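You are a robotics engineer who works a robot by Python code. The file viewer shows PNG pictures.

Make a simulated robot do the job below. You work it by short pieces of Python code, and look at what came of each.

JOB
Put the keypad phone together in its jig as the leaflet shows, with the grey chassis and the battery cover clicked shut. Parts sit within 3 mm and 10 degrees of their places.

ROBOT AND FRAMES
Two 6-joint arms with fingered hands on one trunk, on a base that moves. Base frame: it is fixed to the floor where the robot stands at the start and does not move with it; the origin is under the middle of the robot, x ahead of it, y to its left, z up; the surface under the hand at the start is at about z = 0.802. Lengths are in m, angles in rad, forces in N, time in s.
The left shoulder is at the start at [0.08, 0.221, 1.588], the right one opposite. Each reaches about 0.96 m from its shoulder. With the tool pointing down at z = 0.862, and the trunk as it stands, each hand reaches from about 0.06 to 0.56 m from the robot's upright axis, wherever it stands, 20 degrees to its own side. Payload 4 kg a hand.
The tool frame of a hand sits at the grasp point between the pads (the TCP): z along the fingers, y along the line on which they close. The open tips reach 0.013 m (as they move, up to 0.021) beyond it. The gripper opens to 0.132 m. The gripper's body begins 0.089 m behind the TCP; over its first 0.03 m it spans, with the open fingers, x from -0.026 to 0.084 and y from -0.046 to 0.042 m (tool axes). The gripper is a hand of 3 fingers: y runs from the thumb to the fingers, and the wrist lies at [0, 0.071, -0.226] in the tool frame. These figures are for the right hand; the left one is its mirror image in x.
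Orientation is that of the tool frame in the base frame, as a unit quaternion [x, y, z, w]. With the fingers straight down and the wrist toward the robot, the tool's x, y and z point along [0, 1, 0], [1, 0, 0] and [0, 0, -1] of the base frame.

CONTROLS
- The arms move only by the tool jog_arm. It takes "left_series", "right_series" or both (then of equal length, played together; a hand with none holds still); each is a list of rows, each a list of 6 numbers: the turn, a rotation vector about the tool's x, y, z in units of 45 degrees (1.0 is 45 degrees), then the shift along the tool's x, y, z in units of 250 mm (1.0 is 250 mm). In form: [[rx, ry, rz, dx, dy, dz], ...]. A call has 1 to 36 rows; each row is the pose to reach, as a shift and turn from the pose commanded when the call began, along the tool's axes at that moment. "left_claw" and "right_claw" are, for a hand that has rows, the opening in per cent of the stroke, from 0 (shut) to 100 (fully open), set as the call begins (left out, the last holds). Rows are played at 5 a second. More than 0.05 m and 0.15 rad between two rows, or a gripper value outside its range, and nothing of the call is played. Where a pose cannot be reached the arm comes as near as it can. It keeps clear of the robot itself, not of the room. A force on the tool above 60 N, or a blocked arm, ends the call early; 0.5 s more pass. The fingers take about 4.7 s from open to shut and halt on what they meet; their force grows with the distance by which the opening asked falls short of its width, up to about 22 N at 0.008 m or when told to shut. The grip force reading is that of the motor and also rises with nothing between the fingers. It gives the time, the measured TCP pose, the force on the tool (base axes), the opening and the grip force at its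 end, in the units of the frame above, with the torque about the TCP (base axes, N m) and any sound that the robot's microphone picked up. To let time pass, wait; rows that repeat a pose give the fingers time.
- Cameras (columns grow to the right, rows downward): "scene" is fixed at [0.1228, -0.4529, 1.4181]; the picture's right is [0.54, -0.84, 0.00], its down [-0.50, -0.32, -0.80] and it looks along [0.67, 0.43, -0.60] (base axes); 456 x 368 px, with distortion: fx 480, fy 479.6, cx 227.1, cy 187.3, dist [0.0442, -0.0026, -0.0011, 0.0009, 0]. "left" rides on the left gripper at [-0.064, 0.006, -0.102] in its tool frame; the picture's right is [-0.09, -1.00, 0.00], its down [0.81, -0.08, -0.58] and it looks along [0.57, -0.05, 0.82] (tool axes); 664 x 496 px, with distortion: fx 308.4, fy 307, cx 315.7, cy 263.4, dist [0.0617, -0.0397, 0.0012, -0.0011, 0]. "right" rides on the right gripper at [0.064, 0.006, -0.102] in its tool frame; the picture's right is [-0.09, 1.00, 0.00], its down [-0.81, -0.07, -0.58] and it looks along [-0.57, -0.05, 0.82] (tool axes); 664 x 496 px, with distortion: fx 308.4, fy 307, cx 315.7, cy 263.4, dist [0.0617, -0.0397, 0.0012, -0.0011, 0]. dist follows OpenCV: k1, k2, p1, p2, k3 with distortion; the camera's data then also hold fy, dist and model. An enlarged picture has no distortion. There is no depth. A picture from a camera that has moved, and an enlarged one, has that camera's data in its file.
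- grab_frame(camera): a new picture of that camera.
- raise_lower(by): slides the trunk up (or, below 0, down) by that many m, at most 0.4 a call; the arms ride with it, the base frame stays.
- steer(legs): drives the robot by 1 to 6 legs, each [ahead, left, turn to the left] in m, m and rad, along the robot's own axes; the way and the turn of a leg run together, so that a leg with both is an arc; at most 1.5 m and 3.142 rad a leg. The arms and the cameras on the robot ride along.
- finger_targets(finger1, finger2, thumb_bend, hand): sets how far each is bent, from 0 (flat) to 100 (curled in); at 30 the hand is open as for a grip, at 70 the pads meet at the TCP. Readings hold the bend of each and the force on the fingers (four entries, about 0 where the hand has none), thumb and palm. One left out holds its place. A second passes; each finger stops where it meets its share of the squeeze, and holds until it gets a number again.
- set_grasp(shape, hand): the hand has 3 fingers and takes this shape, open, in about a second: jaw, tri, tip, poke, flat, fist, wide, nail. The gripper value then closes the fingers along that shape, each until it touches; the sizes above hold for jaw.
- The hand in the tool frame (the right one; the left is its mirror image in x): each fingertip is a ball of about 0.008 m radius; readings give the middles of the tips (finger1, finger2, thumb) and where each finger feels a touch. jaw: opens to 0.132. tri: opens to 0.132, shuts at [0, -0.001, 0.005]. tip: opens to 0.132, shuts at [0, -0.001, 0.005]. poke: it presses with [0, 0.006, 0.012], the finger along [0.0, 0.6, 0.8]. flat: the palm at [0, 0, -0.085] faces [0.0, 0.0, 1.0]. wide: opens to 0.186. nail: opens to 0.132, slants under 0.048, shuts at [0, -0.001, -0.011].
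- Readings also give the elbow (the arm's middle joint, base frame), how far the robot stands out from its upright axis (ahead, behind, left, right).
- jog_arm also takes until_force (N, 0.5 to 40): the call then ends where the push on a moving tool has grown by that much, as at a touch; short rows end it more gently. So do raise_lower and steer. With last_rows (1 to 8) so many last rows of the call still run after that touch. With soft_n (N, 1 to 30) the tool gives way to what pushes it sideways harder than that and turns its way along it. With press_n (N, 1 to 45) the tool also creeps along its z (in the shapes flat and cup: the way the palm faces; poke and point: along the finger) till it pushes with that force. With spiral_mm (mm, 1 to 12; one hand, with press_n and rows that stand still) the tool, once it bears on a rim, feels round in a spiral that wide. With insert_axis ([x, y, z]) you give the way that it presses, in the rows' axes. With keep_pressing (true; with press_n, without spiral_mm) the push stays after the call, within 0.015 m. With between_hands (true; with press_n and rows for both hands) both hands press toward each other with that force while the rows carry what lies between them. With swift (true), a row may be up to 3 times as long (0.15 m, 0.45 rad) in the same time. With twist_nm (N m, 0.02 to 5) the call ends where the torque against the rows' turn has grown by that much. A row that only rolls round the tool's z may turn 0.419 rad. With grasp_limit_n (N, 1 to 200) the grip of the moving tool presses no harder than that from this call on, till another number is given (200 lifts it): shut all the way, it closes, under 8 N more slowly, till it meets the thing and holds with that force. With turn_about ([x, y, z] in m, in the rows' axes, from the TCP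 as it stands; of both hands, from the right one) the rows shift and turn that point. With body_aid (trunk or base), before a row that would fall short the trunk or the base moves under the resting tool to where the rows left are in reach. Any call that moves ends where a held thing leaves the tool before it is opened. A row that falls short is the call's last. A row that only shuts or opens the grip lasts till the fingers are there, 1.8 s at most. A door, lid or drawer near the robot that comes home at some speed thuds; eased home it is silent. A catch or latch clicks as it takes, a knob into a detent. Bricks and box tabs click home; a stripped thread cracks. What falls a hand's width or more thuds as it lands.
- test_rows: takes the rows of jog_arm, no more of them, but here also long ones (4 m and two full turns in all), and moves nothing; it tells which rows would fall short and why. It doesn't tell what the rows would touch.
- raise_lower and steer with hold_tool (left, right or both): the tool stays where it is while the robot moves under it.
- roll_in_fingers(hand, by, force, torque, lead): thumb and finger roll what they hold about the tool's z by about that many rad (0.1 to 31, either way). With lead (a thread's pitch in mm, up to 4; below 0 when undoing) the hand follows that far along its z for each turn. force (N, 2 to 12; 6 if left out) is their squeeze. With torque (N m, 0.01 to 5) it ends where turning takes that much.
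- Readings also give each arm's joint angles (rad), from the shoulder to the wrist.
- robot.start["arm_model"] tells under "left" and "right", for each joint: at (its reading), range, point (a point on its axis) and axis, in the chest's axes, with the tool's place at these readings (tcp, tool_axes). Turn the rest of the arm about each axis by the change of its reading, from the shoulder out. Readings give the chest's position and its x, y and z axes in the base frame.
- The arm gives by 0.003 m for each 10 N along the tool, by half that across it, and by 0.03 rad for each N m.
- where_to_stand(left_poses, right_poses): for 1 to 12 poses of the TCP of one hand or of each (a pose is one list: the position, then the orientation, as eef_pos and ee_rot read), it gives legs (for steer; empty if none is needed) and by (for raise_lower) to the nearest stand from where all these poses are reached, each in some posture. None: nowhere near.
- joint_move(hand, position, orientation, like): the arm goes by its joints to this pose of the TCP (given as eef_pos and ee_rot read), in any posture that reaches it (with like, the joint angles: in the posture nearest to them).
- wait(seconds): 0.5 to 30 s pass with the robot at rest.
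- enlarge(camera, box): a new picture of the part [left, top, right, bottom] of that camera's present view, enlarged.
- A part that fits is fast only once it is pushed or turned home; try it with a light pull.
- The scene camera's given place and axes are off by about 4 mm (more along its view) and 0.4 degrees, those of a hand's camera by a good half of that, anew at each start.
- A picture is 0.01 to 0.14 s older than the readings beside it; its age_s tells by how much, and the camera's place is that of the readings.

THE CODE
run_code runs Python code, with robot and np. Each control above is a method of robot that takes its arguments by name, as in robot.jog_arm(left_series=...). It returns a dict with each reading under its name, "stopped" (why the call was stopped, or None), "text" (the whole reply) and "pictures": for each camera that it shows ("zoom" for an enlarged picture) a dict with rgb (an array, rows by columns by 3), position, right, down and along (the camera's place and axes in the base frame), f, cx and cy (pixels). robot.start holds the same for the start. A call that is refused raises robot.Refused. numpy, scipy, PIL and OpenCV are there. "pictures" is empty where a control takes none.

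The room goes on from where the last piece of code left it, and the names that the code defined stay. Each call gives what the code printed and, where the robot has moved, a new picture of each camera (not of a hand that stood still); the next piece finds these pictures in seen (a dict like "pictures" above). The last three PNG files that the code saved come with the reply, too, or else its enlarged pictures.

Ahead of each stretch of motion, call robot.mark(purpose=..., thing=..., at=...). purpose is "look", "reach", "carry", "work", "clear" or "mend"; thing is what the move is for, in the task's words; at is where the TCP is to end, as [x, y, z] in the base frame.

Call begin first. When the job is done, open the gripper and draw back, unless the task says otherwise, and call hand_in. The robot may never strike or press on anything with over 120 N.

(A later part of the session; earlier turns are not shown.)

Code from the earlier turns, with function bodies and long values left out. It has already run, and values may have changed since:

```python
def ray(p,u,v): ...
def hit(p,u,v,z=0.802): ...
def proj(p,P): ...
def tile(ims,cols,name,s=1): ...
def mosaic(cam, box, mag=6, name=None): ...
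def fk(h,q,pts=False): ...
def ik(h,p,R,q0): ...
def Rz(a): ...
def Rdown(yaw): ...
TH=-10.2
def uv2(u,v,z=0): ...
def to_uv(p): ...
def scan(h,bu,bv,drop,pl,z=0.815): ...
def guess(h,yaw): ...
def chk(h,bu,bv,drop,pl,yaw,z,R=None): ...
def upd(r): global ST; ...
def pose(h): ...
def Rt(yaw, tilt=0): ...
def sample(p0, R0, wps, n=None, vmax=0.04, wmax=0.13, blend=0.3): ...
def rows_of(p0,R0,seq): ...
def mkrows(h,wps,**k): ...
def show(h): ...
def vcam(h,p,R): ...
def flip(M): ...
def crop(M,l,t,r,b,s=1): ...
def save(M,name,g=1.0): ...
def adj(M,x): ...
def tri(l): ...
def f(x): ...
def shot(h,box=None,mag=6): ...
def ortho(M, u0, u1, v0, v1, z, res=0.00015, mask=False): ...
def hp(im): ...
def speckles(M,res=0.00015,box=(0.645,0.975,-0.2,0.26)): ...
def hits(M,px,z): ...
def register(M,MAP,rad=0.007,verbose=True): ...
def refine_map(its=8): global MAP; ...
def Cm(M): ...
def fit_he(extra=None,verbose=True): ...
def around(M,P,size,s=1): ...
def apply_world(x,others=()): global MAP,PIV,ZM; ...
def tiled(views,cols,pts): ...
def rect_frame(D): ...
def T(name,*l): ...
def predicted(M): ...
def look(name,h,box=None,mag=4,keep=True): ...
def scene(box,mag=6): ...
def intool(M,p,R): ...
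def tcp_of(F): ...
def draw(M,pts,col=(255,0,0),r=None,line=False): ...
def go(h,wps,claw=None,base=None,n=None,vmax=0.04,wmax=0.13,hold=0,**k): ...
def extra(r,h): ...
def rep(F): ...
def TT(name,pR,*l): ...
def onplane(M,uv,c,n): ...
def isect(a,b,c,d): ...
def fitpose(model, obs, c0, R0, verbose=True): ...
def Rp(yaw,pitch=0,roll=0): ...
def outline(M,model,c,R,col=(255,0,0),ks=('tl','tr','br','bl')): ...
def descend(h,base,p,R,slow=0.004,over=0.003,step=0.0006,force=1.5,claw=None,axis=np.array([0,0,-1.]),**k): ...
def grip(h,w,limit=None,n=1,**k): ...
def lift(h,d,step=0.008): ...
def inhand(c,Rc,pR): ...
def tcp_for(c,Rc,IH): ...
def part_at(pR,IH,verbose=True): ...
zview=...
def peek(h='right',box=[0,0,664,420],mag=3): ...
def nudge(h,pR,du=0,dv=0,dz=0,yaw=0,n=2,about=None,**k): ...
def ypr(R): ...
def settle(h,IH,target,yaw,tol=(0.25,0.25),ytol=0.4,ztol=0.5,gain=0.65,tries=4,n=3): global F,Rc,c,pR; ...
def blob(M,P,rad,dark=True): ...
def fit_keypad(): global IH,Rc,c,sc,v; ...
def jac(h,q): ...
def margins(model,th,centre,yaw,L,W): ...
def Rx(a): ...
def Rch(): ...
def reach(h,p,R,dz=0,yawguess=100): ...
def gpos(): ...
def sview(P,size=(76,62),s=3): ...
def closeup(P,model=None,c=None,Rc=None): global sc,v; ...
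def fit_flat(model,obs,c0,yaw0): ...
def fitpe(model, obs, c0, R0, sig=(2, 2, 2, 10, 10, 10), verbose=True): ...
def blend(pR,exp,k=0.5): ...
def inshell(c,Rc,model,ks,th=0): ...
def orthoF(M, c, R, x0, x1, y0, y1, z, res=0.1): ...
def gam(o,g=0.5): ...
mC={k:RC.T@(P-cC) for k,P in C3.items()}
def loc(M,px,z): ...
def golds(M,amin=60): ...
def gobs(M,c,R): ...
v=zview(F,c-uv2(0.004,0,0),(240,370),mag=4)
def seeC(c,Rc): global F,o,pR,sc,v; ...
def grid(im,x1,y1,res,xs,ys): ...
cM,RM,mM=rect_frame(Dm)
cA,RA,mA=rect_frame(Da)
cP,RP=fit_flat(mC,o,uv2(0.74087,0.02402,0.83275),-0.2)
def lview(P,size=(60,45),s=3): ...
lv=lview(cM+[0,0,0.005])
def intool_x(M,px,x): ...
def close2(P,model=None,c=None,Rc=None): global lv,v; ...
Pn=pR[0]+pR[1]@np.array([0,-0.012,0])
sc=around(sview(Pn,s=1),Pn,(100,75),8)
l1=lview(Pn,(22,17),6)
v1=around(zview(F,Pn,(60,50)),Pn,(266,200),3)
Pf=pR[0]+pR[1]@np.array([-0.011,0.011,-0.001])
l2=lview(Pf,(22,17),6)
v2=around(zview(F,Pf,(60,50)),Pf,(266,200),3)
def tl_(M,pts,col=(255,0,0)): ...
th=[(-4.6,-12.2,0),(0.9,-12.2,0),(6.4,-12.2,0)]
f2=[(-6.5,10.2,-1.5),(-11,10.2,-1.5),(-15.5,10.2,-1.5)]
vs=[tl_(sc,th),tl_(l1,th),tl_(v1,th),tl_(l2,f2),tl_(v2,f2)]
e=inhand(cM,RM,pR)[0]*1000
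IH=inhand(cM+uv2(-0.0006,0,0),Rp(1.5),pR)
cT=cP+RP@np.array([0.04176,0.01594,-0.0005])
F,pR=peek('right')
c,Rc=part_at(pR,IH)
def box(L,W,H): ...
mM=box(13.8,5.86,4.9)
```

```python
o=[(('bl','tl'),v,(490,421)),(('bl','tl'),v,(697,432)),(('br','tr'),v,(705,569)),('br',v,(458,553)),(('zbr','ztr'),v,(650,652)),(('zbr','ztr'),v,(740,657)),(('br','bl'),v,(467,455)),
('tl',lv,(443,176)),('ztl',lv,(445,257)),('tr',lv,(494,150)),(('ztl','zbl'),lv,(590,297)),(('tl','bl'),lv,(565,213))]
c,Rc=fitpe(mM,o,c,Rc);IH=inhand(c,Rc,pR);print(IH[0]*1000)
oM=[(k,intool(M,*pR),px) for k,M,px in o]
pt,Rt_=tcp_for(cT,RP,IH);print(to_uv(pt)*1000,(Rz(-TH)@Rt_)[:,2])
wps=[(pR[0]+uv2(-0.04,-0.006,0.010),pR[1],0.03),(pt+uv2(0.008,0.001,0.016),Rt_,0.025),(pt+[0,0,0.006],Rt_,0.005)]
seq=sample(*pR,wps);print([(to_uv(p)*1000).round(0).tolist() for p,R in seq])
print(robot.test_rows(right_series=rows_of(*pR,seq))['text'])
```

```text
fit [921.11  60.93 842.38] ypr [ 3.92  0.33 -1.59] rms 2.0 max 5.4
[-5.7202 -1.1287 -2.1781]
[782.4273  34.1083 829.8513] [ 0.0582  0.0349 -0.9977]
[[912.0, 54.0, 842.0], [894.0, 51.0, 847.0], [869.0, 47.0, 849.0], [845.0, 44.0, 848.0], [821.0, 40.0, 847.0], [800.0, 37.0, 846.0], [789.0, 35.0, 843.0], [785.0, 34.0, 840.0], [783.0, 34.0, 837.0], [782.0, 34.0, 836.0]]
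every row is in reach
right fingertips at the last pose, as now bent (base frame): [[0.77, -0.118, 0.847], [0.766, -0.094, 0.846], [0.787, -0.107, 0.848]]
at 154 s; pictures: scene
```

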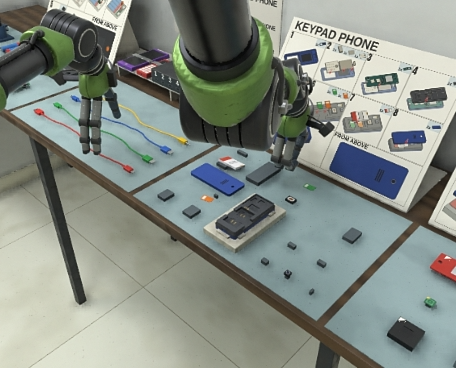

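```python
r=go('right',wps,base=pR,n=12,hold=2)
F,pR=peek('right')
c,Rc=part_at(pR,IH)
PK=dict(mo=(41.76,15.94,14.6,6.83),cm=(45.76,0,10.67,10.75),sp=(21.9,0,15.6,20.7),s1=(-6.96,0,15.72,25.85),s2=(-32.88,0,15.72,25.8),bb=(-19.91,-0.06,53.5,34.55))
def marg(model,th,k,z=-3.1):
    x,y,L,W=PK[k];return margins(model,th,cP+RP@np.array([x,y,z])/1000,ypr(RP)[0],L,W)
def pk_(M,k): return draw(M,[cP+RP@mC[k+'_'+j] for j in('tl','tr','br','bl')],(0,255,0),line=True)
def close3(k,model,scn=False):
    global v,lv,sc
    v=crop(zview(F,c,(110,82)),0,0,9999,9999,2);save(pk_(outline(v,model,c,Rc),k),'v.png',0.6)
    lv=lview(c+[0,0,0.0]);save(pk_(outline(lv,model,c,Rc),k),'l.png',0.6)
    if scn: sc=around(sview(c,s=1),c,(220,160),5);save(pk_(outline(sc,model,c,Rc),k),'s.png',0.6)
marg(mM,0.0049,'mo');close3('mo',mM)
```

```text
right t 156.9 uvz [0.7838 0.0329 0.8349] yaw -172.52 zaxis [ 0.0508  0.0322 -0.9982] F [-0.7, -0.2, 0.0] T [-0.02, 0.01, 0.0] w 0.0011 gf 3.3 [0.1, 3.1, 0.0, 0.0, 3.0, 0.1] stopped None
  tips [[0.0118, 0.0061, -0.0113], [-0.0123, 0.0107, -0.0097], [-0.001, -0.0105, -0.0114]] bend [75.0, 73.0, 57.0] q [-0.571, 0.016, 0.0, 1.442, -0.414, -0.796, -2.478]
  ! left_mean force: [-0.18, -0.27, 0.25]
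  ! right_mean force: [-0.03, 0.11, 0.14]
  ! right_touch: [-, [-0.007, 0.0047, -0.0029], [-0.005, -0.0082, 0.0002]]
reg 129 115 rms px 0.21 [ 0.1  1.  -0.7  1.  -1.   0.6]
seen tcp [782.33  33.52 836.58] yaw -172.51 zaxis [ 0.0499  0.0342 -0.9982] minus reading [-1.43  0.61  1.68]
part [782.58  39.26 838.98] ypr [ 0.07  0.47 -0.05]
margins far,near,left,right [ 0.53  0.25  1.05 -0.13] heights [4.4 4.4 4.5 4.5]
at 157 s; pictures: scene, right, v.png, l.png
```

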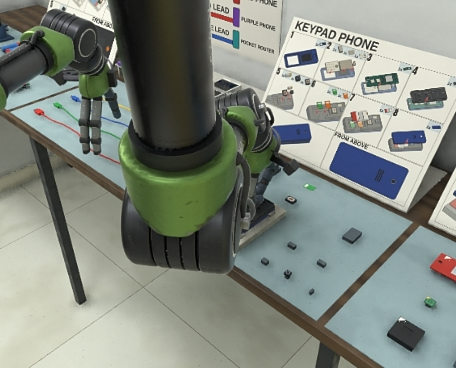

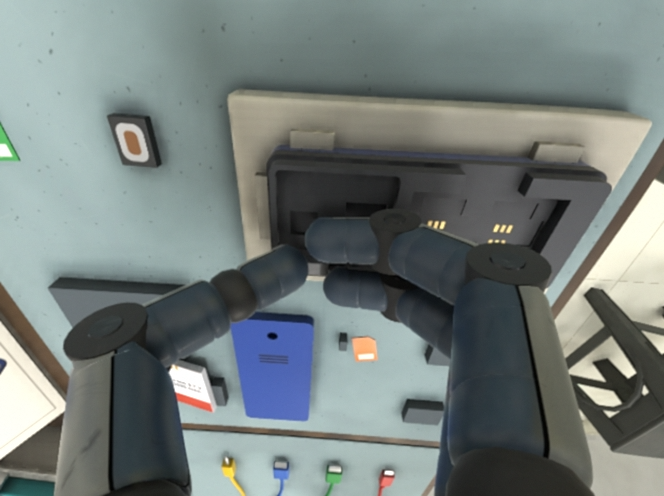

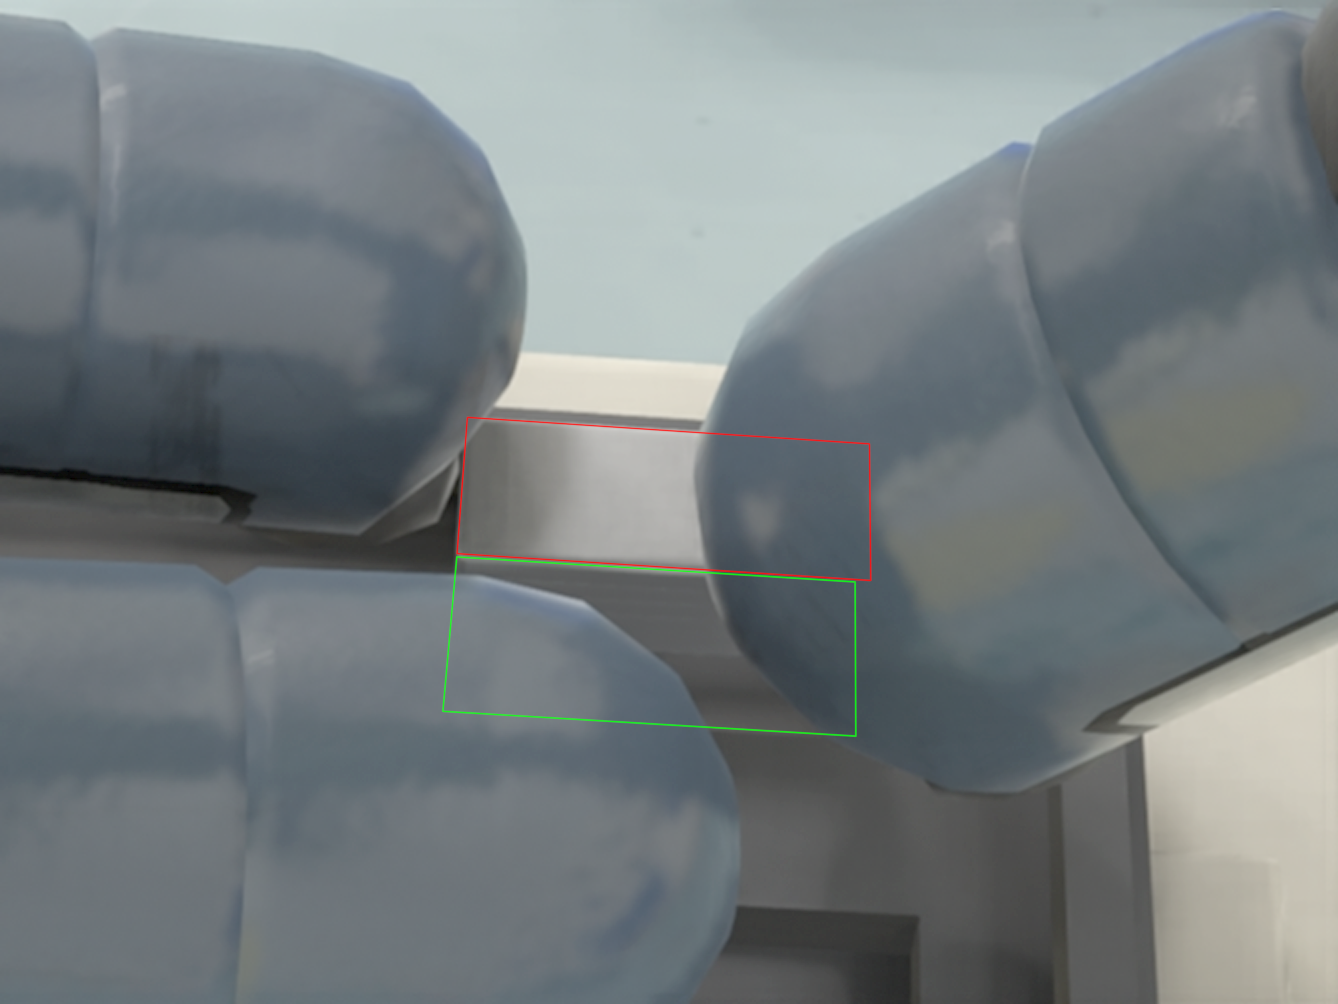

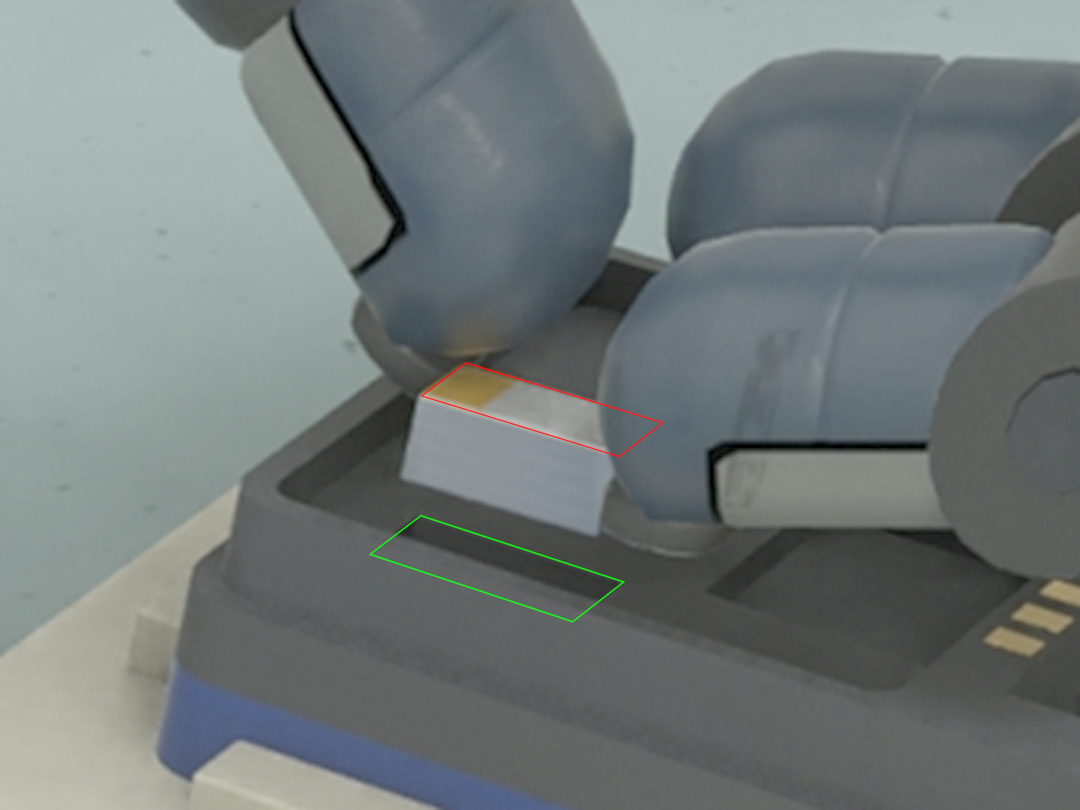

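```python
Fc5=look('Rc5','right',None,6)
def fromtool(M,p,R):
    G_=dict(M);G_['position']=p+R@M['position']
    for k in('right','down','along'):G_[k]=R@M[k]
    return G_
o=[(k,fromtool(M,*pR),px) for k,M,px in oM]+[('ztl',lv,(402,477)),('zbl',lv,(597,537)),('tl',lv,(420,397)),('tr',lv,(466,364))]
c,Rc=fitpe(mM,o,c,Rc);IH=inhand(c,Rc,pR);marg(mM,0.0049,'mo')
r=go('right',[tcp_for(cT+[0,0,0.0033],RP,IH)],base=pR,n=3,hold=2)
F,pR=peek('right');c,Rc=part_at(pR,IH);m=marg(mM,0.0049,'mo');close3('mo',mM)
```

```text
reg 166 123 rms px 0.44 [ 0.1  1.  -0.7  0.9 -1.   0.5]
fit [782.6   39.25 838.98] ypr [-0.01  0.72  0.24] rms 1.8 max 5.3
margins far,near,left,right [ 0.54  0.25  1.05 -0.1 ] heights [4.4 4.3 4.5 4.5]
right t 158.0 uvz [0.7828 0.0346 0.8328] yaw -172.51 zaxis [ 0.0644  0.0272 -0.9976] F [0.0, 0.2, 0.0] T [0.0, 0.04, -0.01] w 0.0011 gf 3.4 [0.0, 3.0, 0.0, 0.0, 3.1, 0.1] stopped None
  tips [[0.0118, 0.0061, -0.0113], [-0.0123, 0.0107, -0.0097], [-0.001, -0.0105, -0.0114]] bend [75.0, 73.0, 57.0] q [-0.581, 0.016, 0.0, 1.428, -0.447, -0.78, -2.45]
  ! left_mean force: [-0.21, 0.37, 0.58]
  ! right_mean force: [0.18, -0.44, -0.51]
  ! right_touch: [-, [-0.0076, 0.0053, -0.0016], [-0.0046, -0.0085, -0.0004]]
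reg 116 103 rms px 0.20 [-1.7  0.1 -0.1 -0.5 -1.4  2.3]
seen tcp [782.73  34.62 833.27] yaw -172.46 zaxis [ 0.0653  0.0269 -0.9975] minus reading [-0.02  0.07  0.47]
part [782.96  40.37 835.62] ypr [ 0.02 -0.16 -0.18]
margins far,near,left,right [ 0.1   0.68 -0.05  0.98] heights [1.1 1.1 1.  1.1]
at 158 s; pictures: scene, right, v.png, l.png
```

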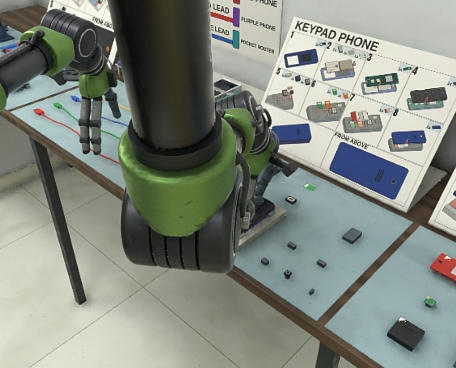

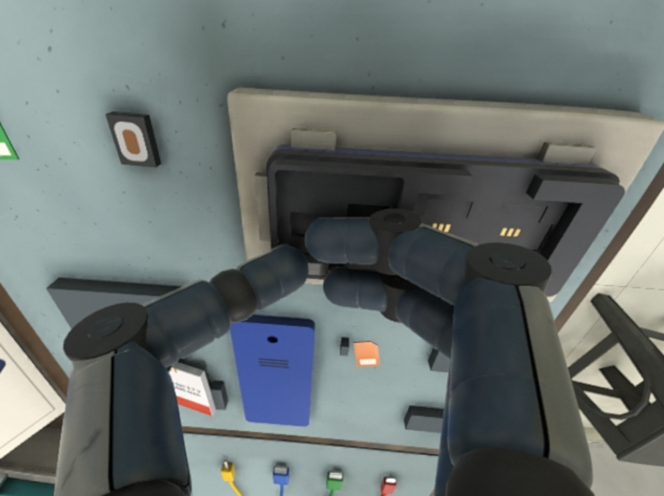

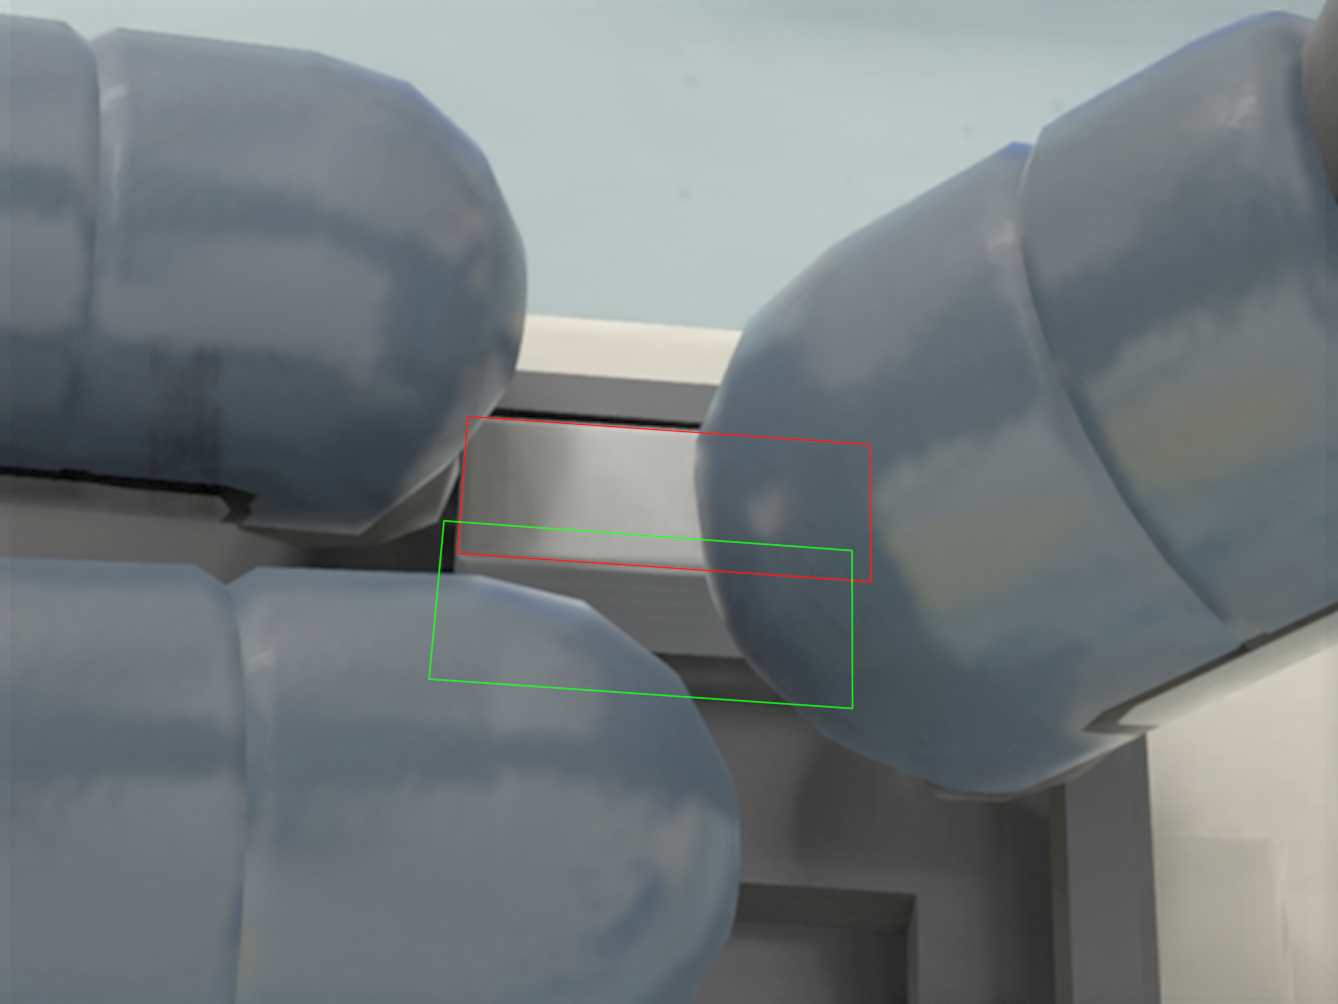

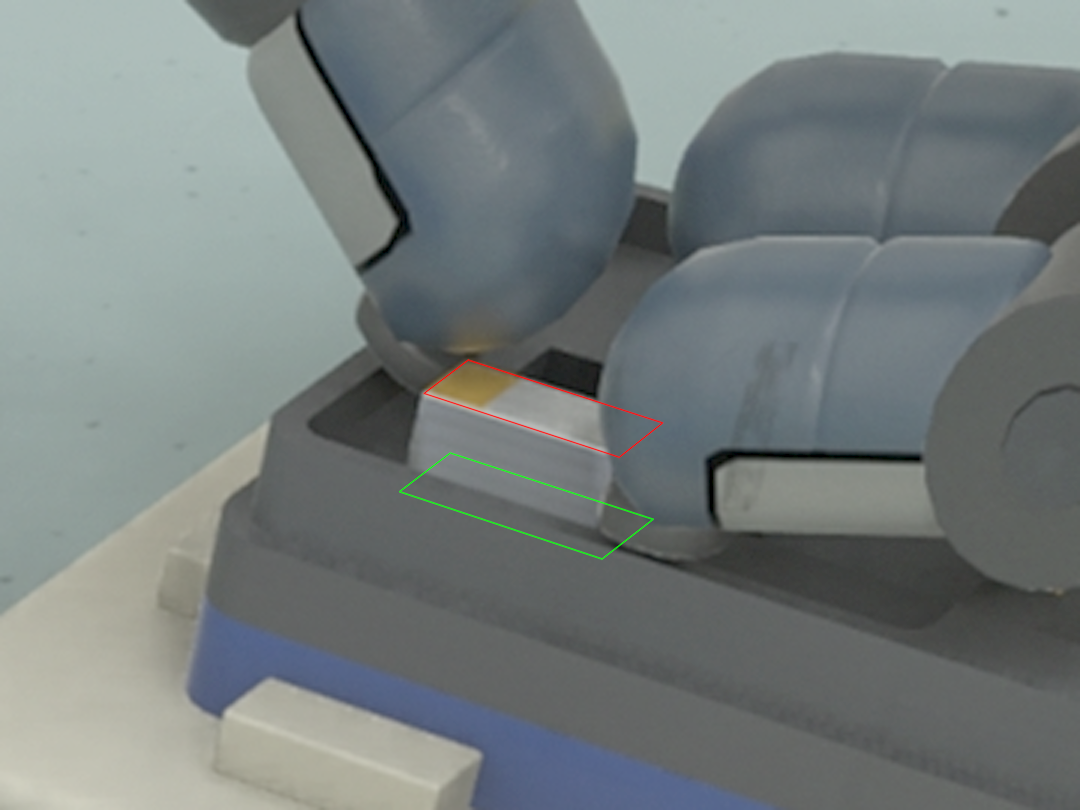

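```python
def sink(h,pR,du,dv,d,step=0.5,force=1.5,**k):
    p,R=pR;zs=np.arange(0,d+1e-6,step);zs[0]=0.1
    seq=[(p+uv2(du,dv,-z)/1000,R) for z in zs]
    r=upd(robot.jog_arm(until_force=force,**{h+'_series':rows_of(p,R,seq)},**k));show(h);extra(r,h);return r
r=sink('right',pR,-0.24,-0.42,2.5)
F,pR=peek('right');c,Rc=part_at(pR,IH);m=marg(mM,0.0049,'mo');close3('mo',mM)
```

```text
right t 159.5 uvz [0.7838 0.0328 0.8305] yaw -172.67 zaxis [ 0.0645  0.0271 -0.9976] F [0.0, 0.2, 1.2] T [0.05, 0.0, 0.01] w 0.001 gf 2.9 [0.1, 4.6, 0.1, 0.0, 3.4, 0.0] stopped None
  tips [[0.0118, 0.0061, -0.0113], [-0.0121, 0.01, -0.0102], [-0.001, -0.0105, -0.0114]] bend [75.0, 73.0, 57.0] q [-0.581, 0.017, 0.0, 1.422, -0.449, -0.777, -2.447]
  ! right_touch: [-, [-0.0086, 0.0076, -0.0021], [-0.005, -0.0081, -0.0009]]
reg 120 104 rms px 0.25 [-1.6 -0.5 -0.4 -1.7 -2.4  2.5]
seen tcp [782.64  34.56 831.77] yaw -172.46 zaxis [ 0.0654  0.0274 -0.9975] minus reading [-1.13  1.74  1.27]
part [782.87  40.31 834.12] ypr [ 0.01 -0.16 -0.15]
margins far,near,left,right [0.19 0.6  0.02 0.92] heights [-0.4 -0.4 -0.5 -0.4]
at 160 s; pictures: scene, v.png, l.png
```

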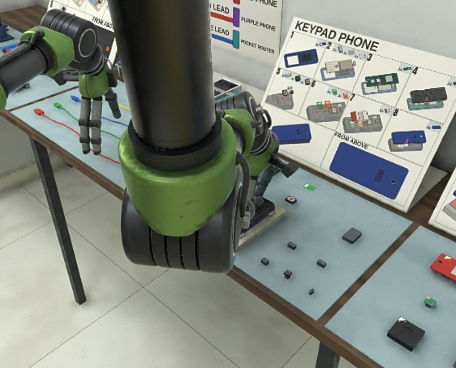

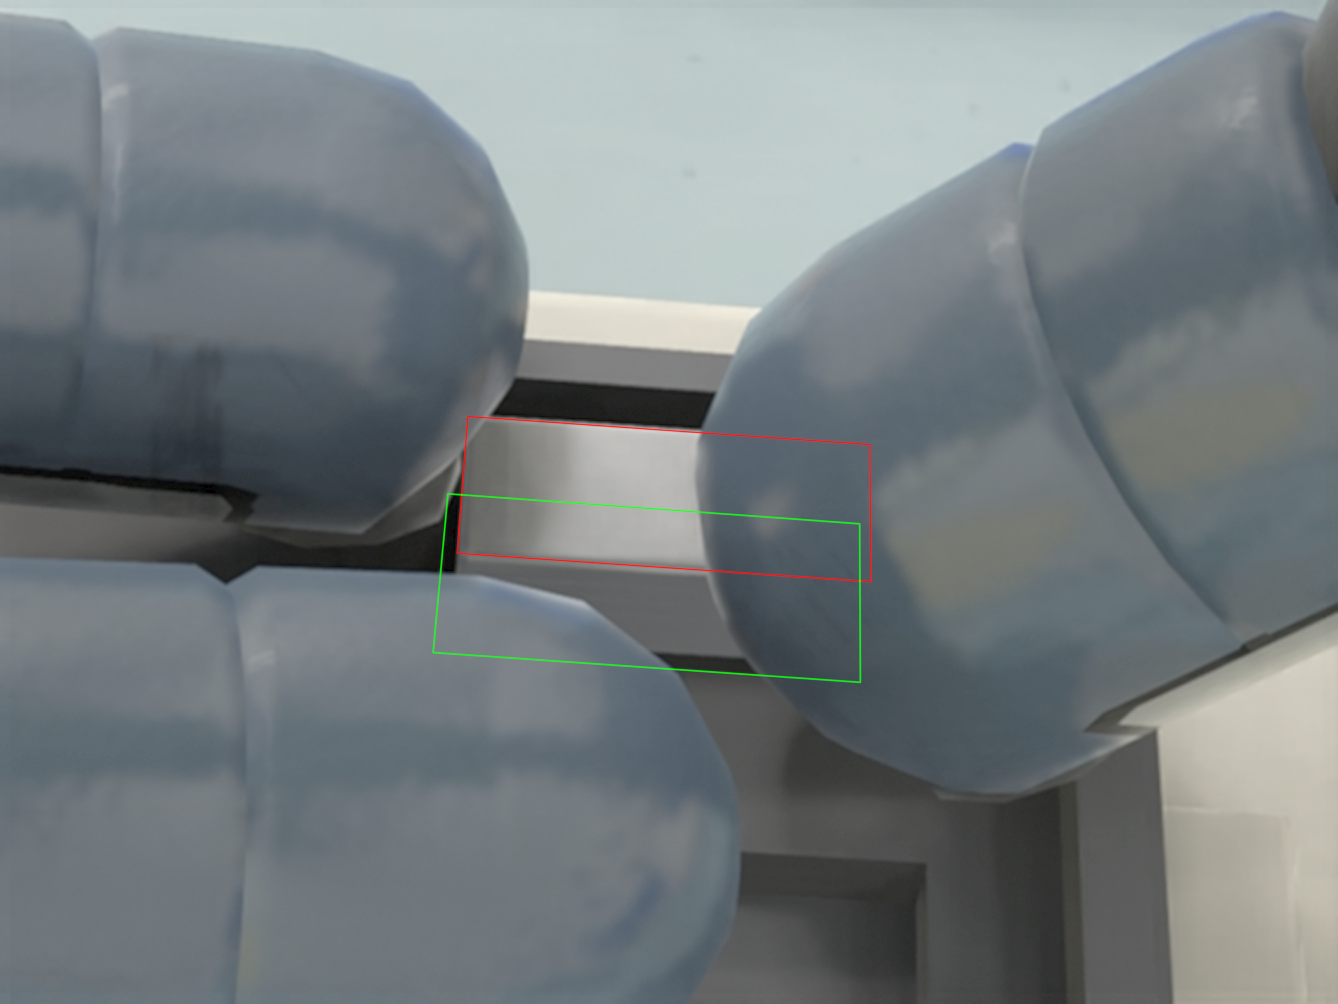

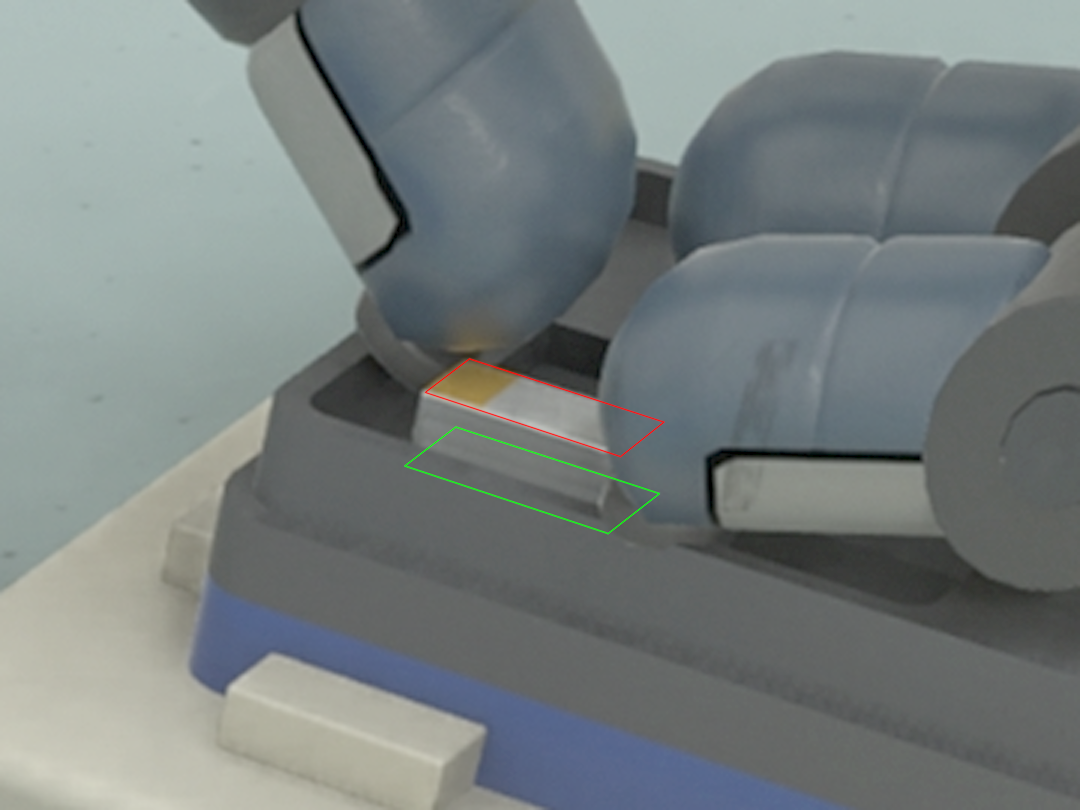

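```python
robot.mark(purpose='clear',thing='vibration motor',at=[float(x) for x in pR[0]+[0,0,0.015]])
r=grip('right',0.009,n=3)
F,pR=peek('right');c,Rc=cT,RP;close3('mo',mM)
```

```text
right t 160.9 uvz [0.784  0.0328 0.8302] yaw -172.67 zaxis [ 0.0645  0.0271 -0.9976] F [1.0, 0.0, 0.8] T [0.01, 0.05, -0.02] w 0.008 gf 0.0 [0.0, 1.2, 0.0, 0.0, 0.0, 0.0] stopped None
  tips [[0.0122, 0.0106, -0.0124], [-0.0117, 0.0139, -0.0102], [-0.0004, -0.015, -0.0115]] bend [74.0, 72.0, 55.0] q [-0.581, 0.017, 0.0, 1.421, -0.449, -0.777, -2.449]
  ! left_mean force: [0.01, 0.09, -0.12]
  ! right_mean force: [0.25, 0.05, 1.29]
  ! right_touch: [-, [-0.0146, 0.0138, -0.0033], -]
reg 115 102 rms px 0.21 [-1.8 -0.3 -0.5 -1.6 -2.4  2.5]
seen tcp [782.76  34.53 831.46] yaw -172.47 zaxis [ 0.0649  0.0273 -0.9975] minus reading [-1.24  1.78  1.26]
at 161 s; pictures: scene, right, v.png, l.png
```

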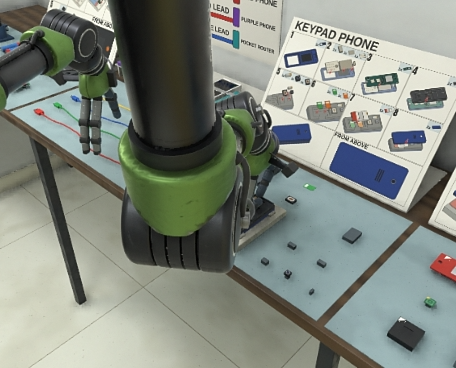

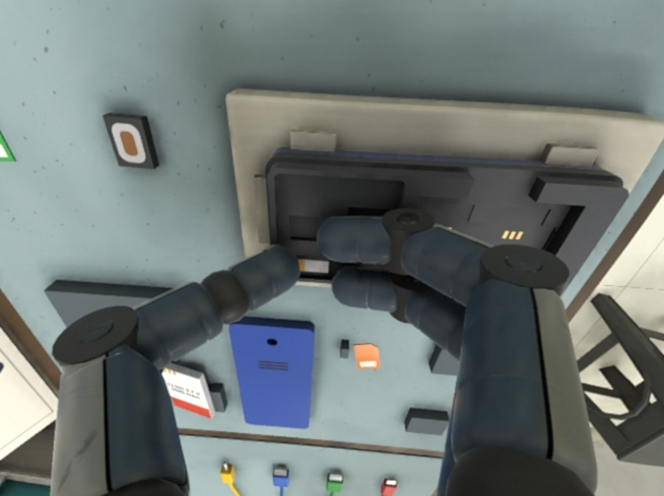

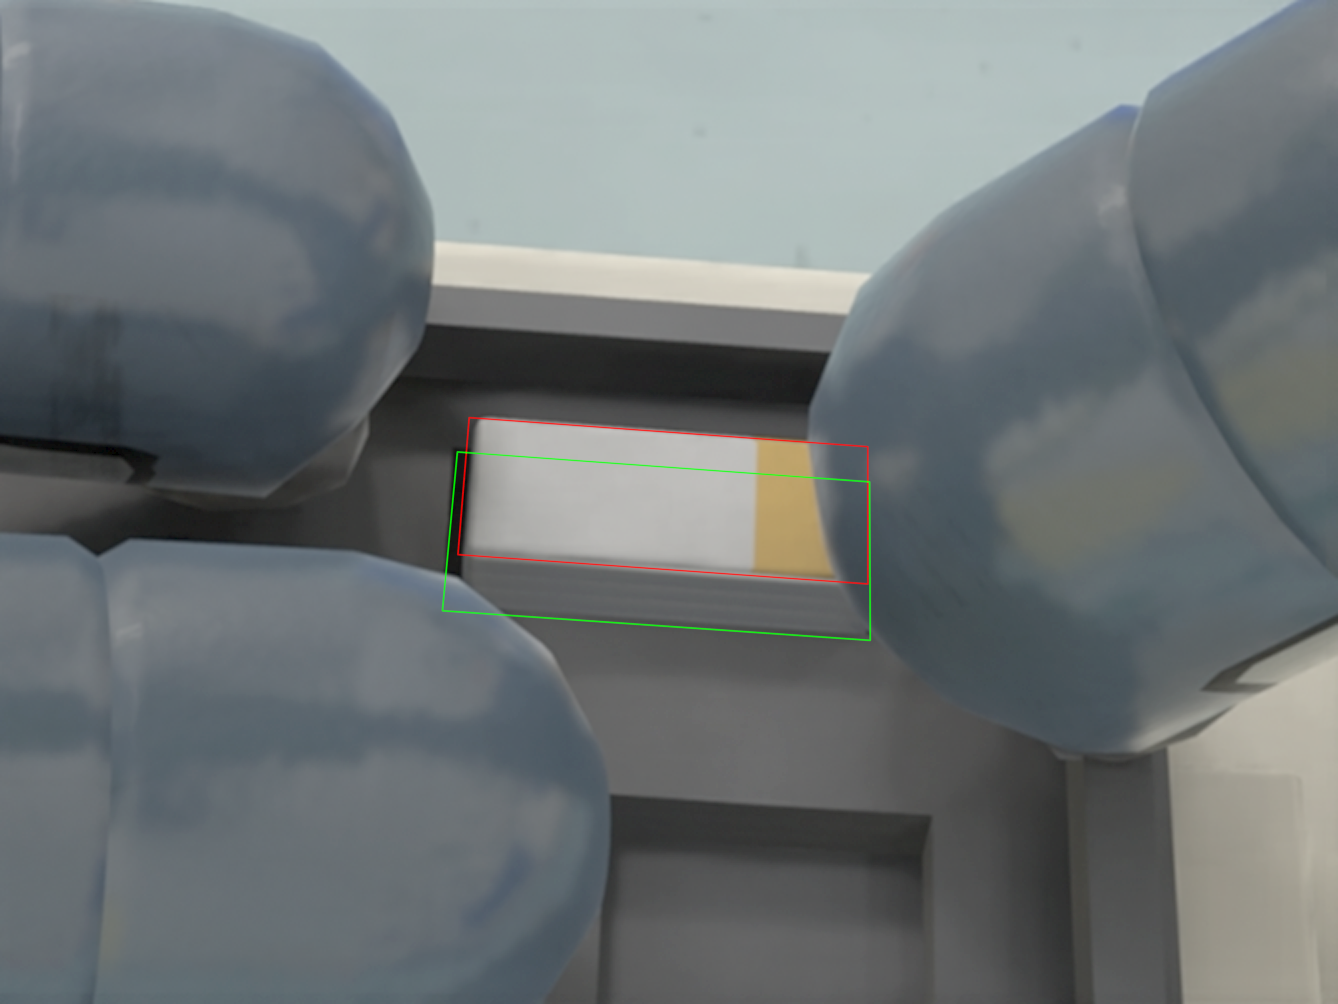

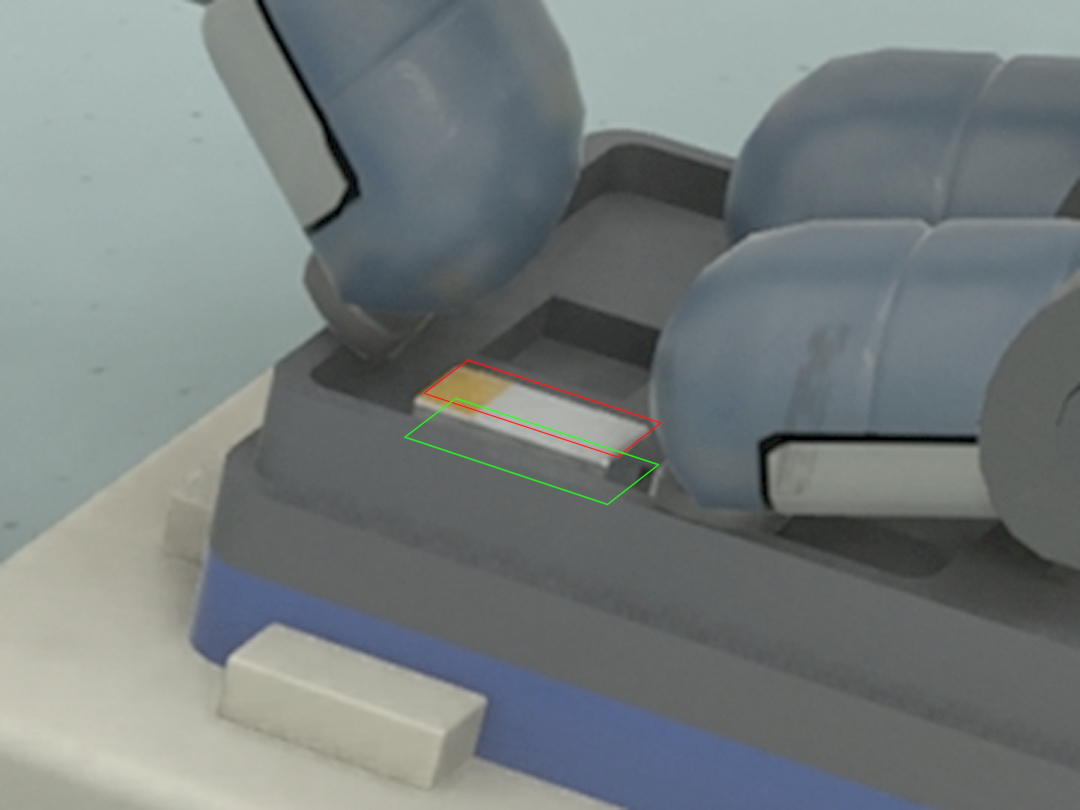

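```python
gpS=np.array([-0.0057,-0.0013,-0.0020])
mA=box(9.8,9.8,4.9);RA=Rp(-0.3)
Rg=Rt(90-0.3+10.7)@Rx(3.3);pg=cA-Rg@gpS;print(to_uv(pg)*1000)
ph=pg+[0,0,0.010]
wps=[(pR[0]+[0,0,0.014],pR[1],0.007),(ph+uv2(0.012,0.02,0.018),Rt(108)@Rx(3.3)),(ph,Rg,0.01)]
seq=sample(*pR,wps);print([(to_uv(p)*1000).round(0).tolist() for p,R in seq])
t=robot.test_rows(right_series=rows_of(*pR,seq+[(pg,Rg)]))['text'];print(t)
if t.startswith('every'):
    robot.mark(purpose='reach',thing='camera module',at=[float(x) for x in pg])
    r=go('right',wps,base=pR,hold=2)
    F,pR=peek('right');print(inhand(cA,RA,pR)[0]*1000)
    closeup(cA,mA,cA,RA)
```

```text
[ 679.7288 -119.7984  813.032 ]
[[783.0, 35.0, 834.0], [783.0, 34.0, 838.0], [780.0, 31.0, 843.0], [775.0, 23.0, 845.0], [767.0, 11.0, 845.0], [758.0, -2.0, 844.0], [750.0, -14.0, 844.0], [742.0, -26.0, 843.0], [733.0, -39.0, 843.0], [725.0, -51.0, 843.0], [717.0, -63.0, 842.0], [708.0, -75.0, 842.0], [700.0, -88.0, 841.0], [693.0, -98.0, 839.0], [688.0, -106.0, 835.0], [684.0, -113.0, 829.0], [681.0, -118.0, 825.0], [680.0, -120.0, 823.0]]
every row is in reach
right fingertips at the last pose, as now bent (base frame): [[0.636, -0.228, 0.822], [0.66, -0.224, 0.82], [0.648, -0.252, 0.823]]
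right t 165.0 uvz [ 0.6786 -0.1214  0.8211] yaw 100.08 zaxis [ 0.0127 -0.0485 -0.9987] F [1.0, -0.1, -0.2] T [0.01, -0.01, 0.0] w 0.0095 gf 0.0 [0.0, 0.1, 0.0, 0.0, 0.1, 0.0] stopped None
  tips [[0.0119, 0.0134, -0.011], [-0.0113, 0.0137, -0.0105], [0.0004, -0.0139, -0.0119]] bend [72.0, 72.0, 54.0] q [-0.492, -0.141, 0.0, 1.56, -0.707, -1.679, -1.216]
  ! left_mean force: [0.2, 0.13, 0.01]
  ! right_mean force: [0.38, 0.02, 0.22]
reg 106 69 rms px 0.17 [-0.3 -0.6 -0.2 -0.6 -1.   0.9]
seen tcp [ 679.57 -121.09  821.74] yaw 100.28 zaxis [ 0.0145 -0.0512 -0.9986] minus reading [0.93 0.35 0.64]
[-6.0603  0.4264  6.6581]
at 165 s; pictures: scene, right, v.png, s.png
```

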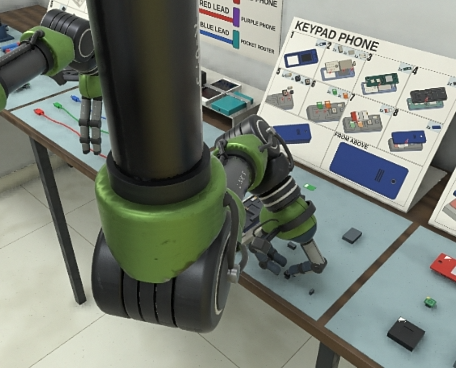

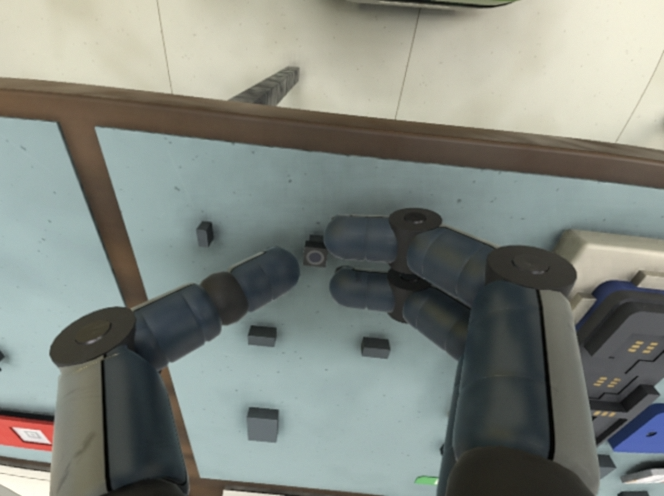

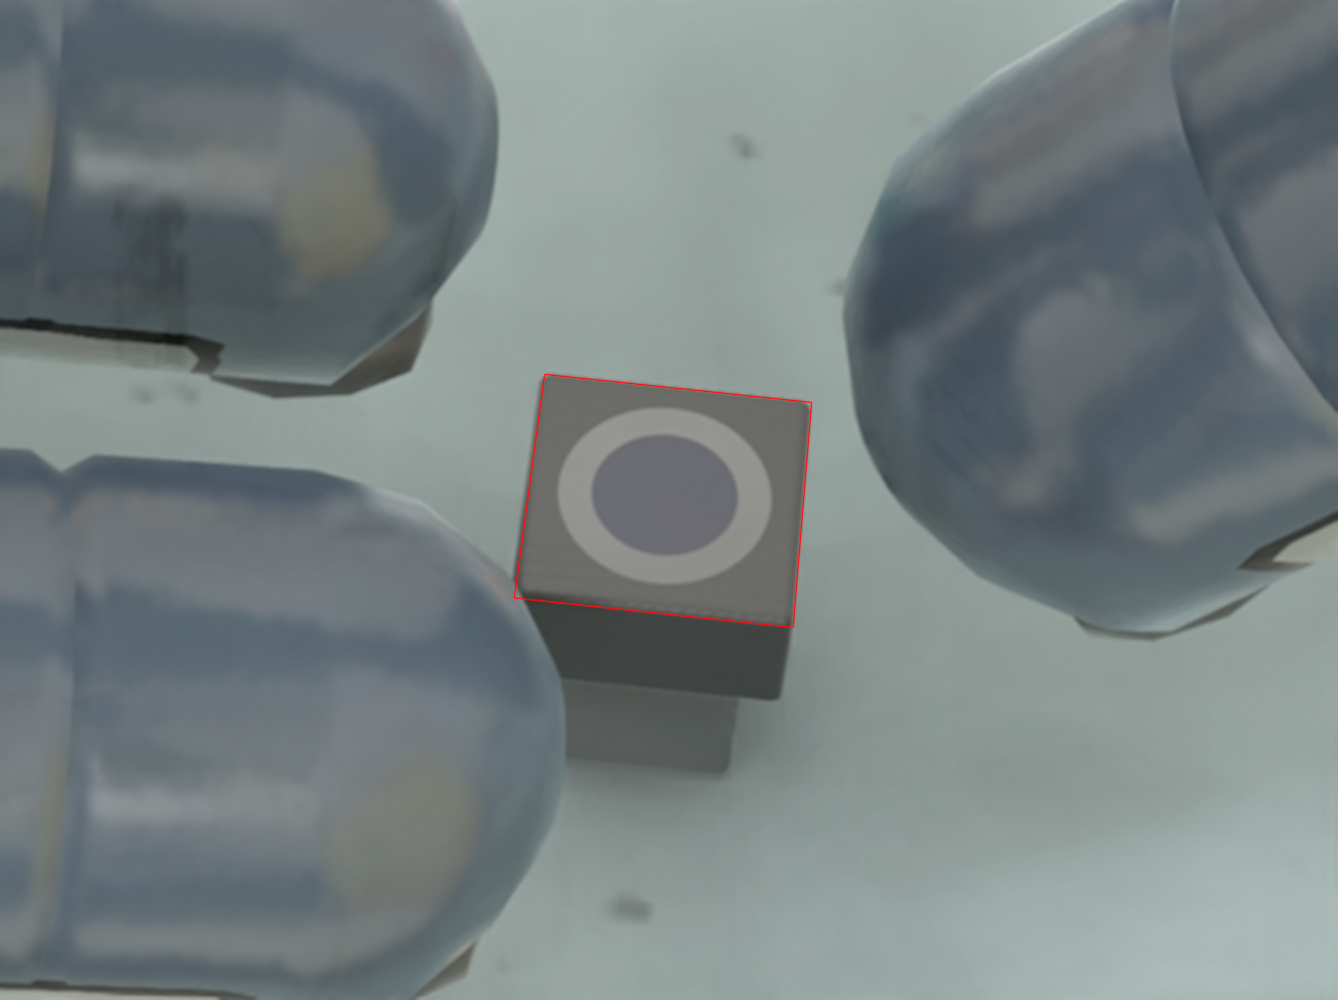

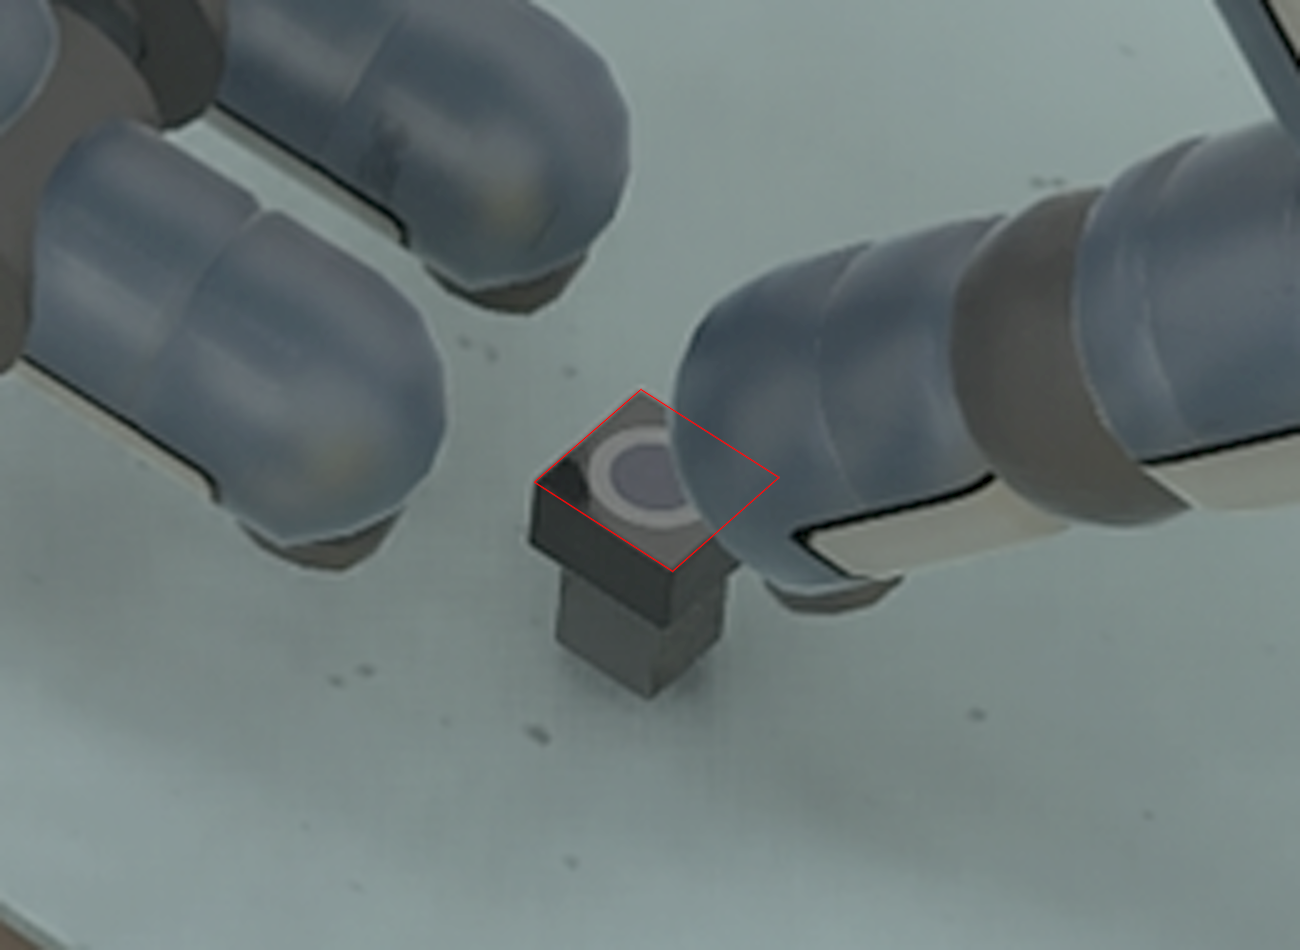

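```python
gpS=np.array([-0.0057,-0.0013,-0.0018]);pg=cA-Rg@gpS
r=go('right',[(pg+[0,0,0.003],Rg,0.004),(pg,Rg,0.002)],base=(pR[0]+uv2(0,0.0003,0.0003),pR[1]),hold=2)
F,pR=peek('right');e=inhand(cA,RA,pR)[0]*1000;print(e)
if abs(e[0]+5.7)<1.3 and abs(e[1]+1.3)<0.7 and -2.3<e[2]<-1.3:
    r=grip('right',0.0,3,n=6)
    F,pR=peek('right');print(inhand(cA,RA,pR)[0]*1000)
closeup(cA,mA,cA,RA)
```

```text
right t 166.7 uvz [ 0.6799 -0.1193  0.8119] yaw 100.09 zaxis [ 0.0063 -0.0577 -0.9983] F [0.8, 0.1, 1.5] T [0.01, 0.02, 0.0] w 0.0095 gf 0.1 [0.0, 0.0, 0.0, 0.0, 0.0, 0.0] stopped None
  tips [[0.0119, 0.0134, -0.011], [-0.0113, 0.0137, -0.0105], [0.0004, -0.0139, -0.0119]] bend [72.0, 72.0, 54.0] q [-0.497, -0.124, 0.0, 1.517, -0.705, -1.67, -1.201]
  ! left_mean force: [0.0, 0.39, -0.35]
  ! right_mean force: [0.3, 0.0, 0.1]
reg 83 51 rms px 0.19 [-1.1  0.9 -0.6 -3.2  0.   1.8]
seen tcp [ 680.27 -119.57  812.86] yaw 100.22 zaxis [ 0.0063 -0.0577 -0.9983] minus reading [ 0.4  -0.28  0.96]
[-5.1194 -1.4169 -2.1874]
right t 168.3 uvz [ 0.6794 -0.1191  0.8118] yaw 100.09 zaxis [ 0.0063 -0.0577 -0.9983] F [0.2, 1.3, 0.8] T [0.03, 0.0, 0.01] w 0.0002 gf 3.2 [0.1, 3.2, 0.0, 0.0, 3.4, 0.1] stopped None
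  tips [[0.0115, 0.0044, -0.0111], [-0.0117, 0.009, -0.0095], [0.0002, -0.009, -0.0117]] bend [76.0, 74.0, 59.0] q [-0.499, -0.126, 0.0, 1.517, -0.705, -1.67, -1.199]
  ! left_mean force: [-0.05, -0.18, -0.09]
  ! right_mean force: [-0.08, -0.05, 0.13]
  ! right_touch: [-, [-0.0076, 0.0045, -0.0019], [-0.0047, -0.007, -0.001]]
reg 92 54 rms px 0.21 [-1.   1.  -0.6 -3.4  0.2  1.7]
seen tcp [ 679.79 -119.27  812.79] yaw 100.22 zaxis [ 0.0065 -0.0579 -0.9983] minus reading [ 0.37 -0.2   0.99]
[-5.5358 -1.8078 -2.2372]
at 168 s; pictures: scene, right, v.png, s.png
```

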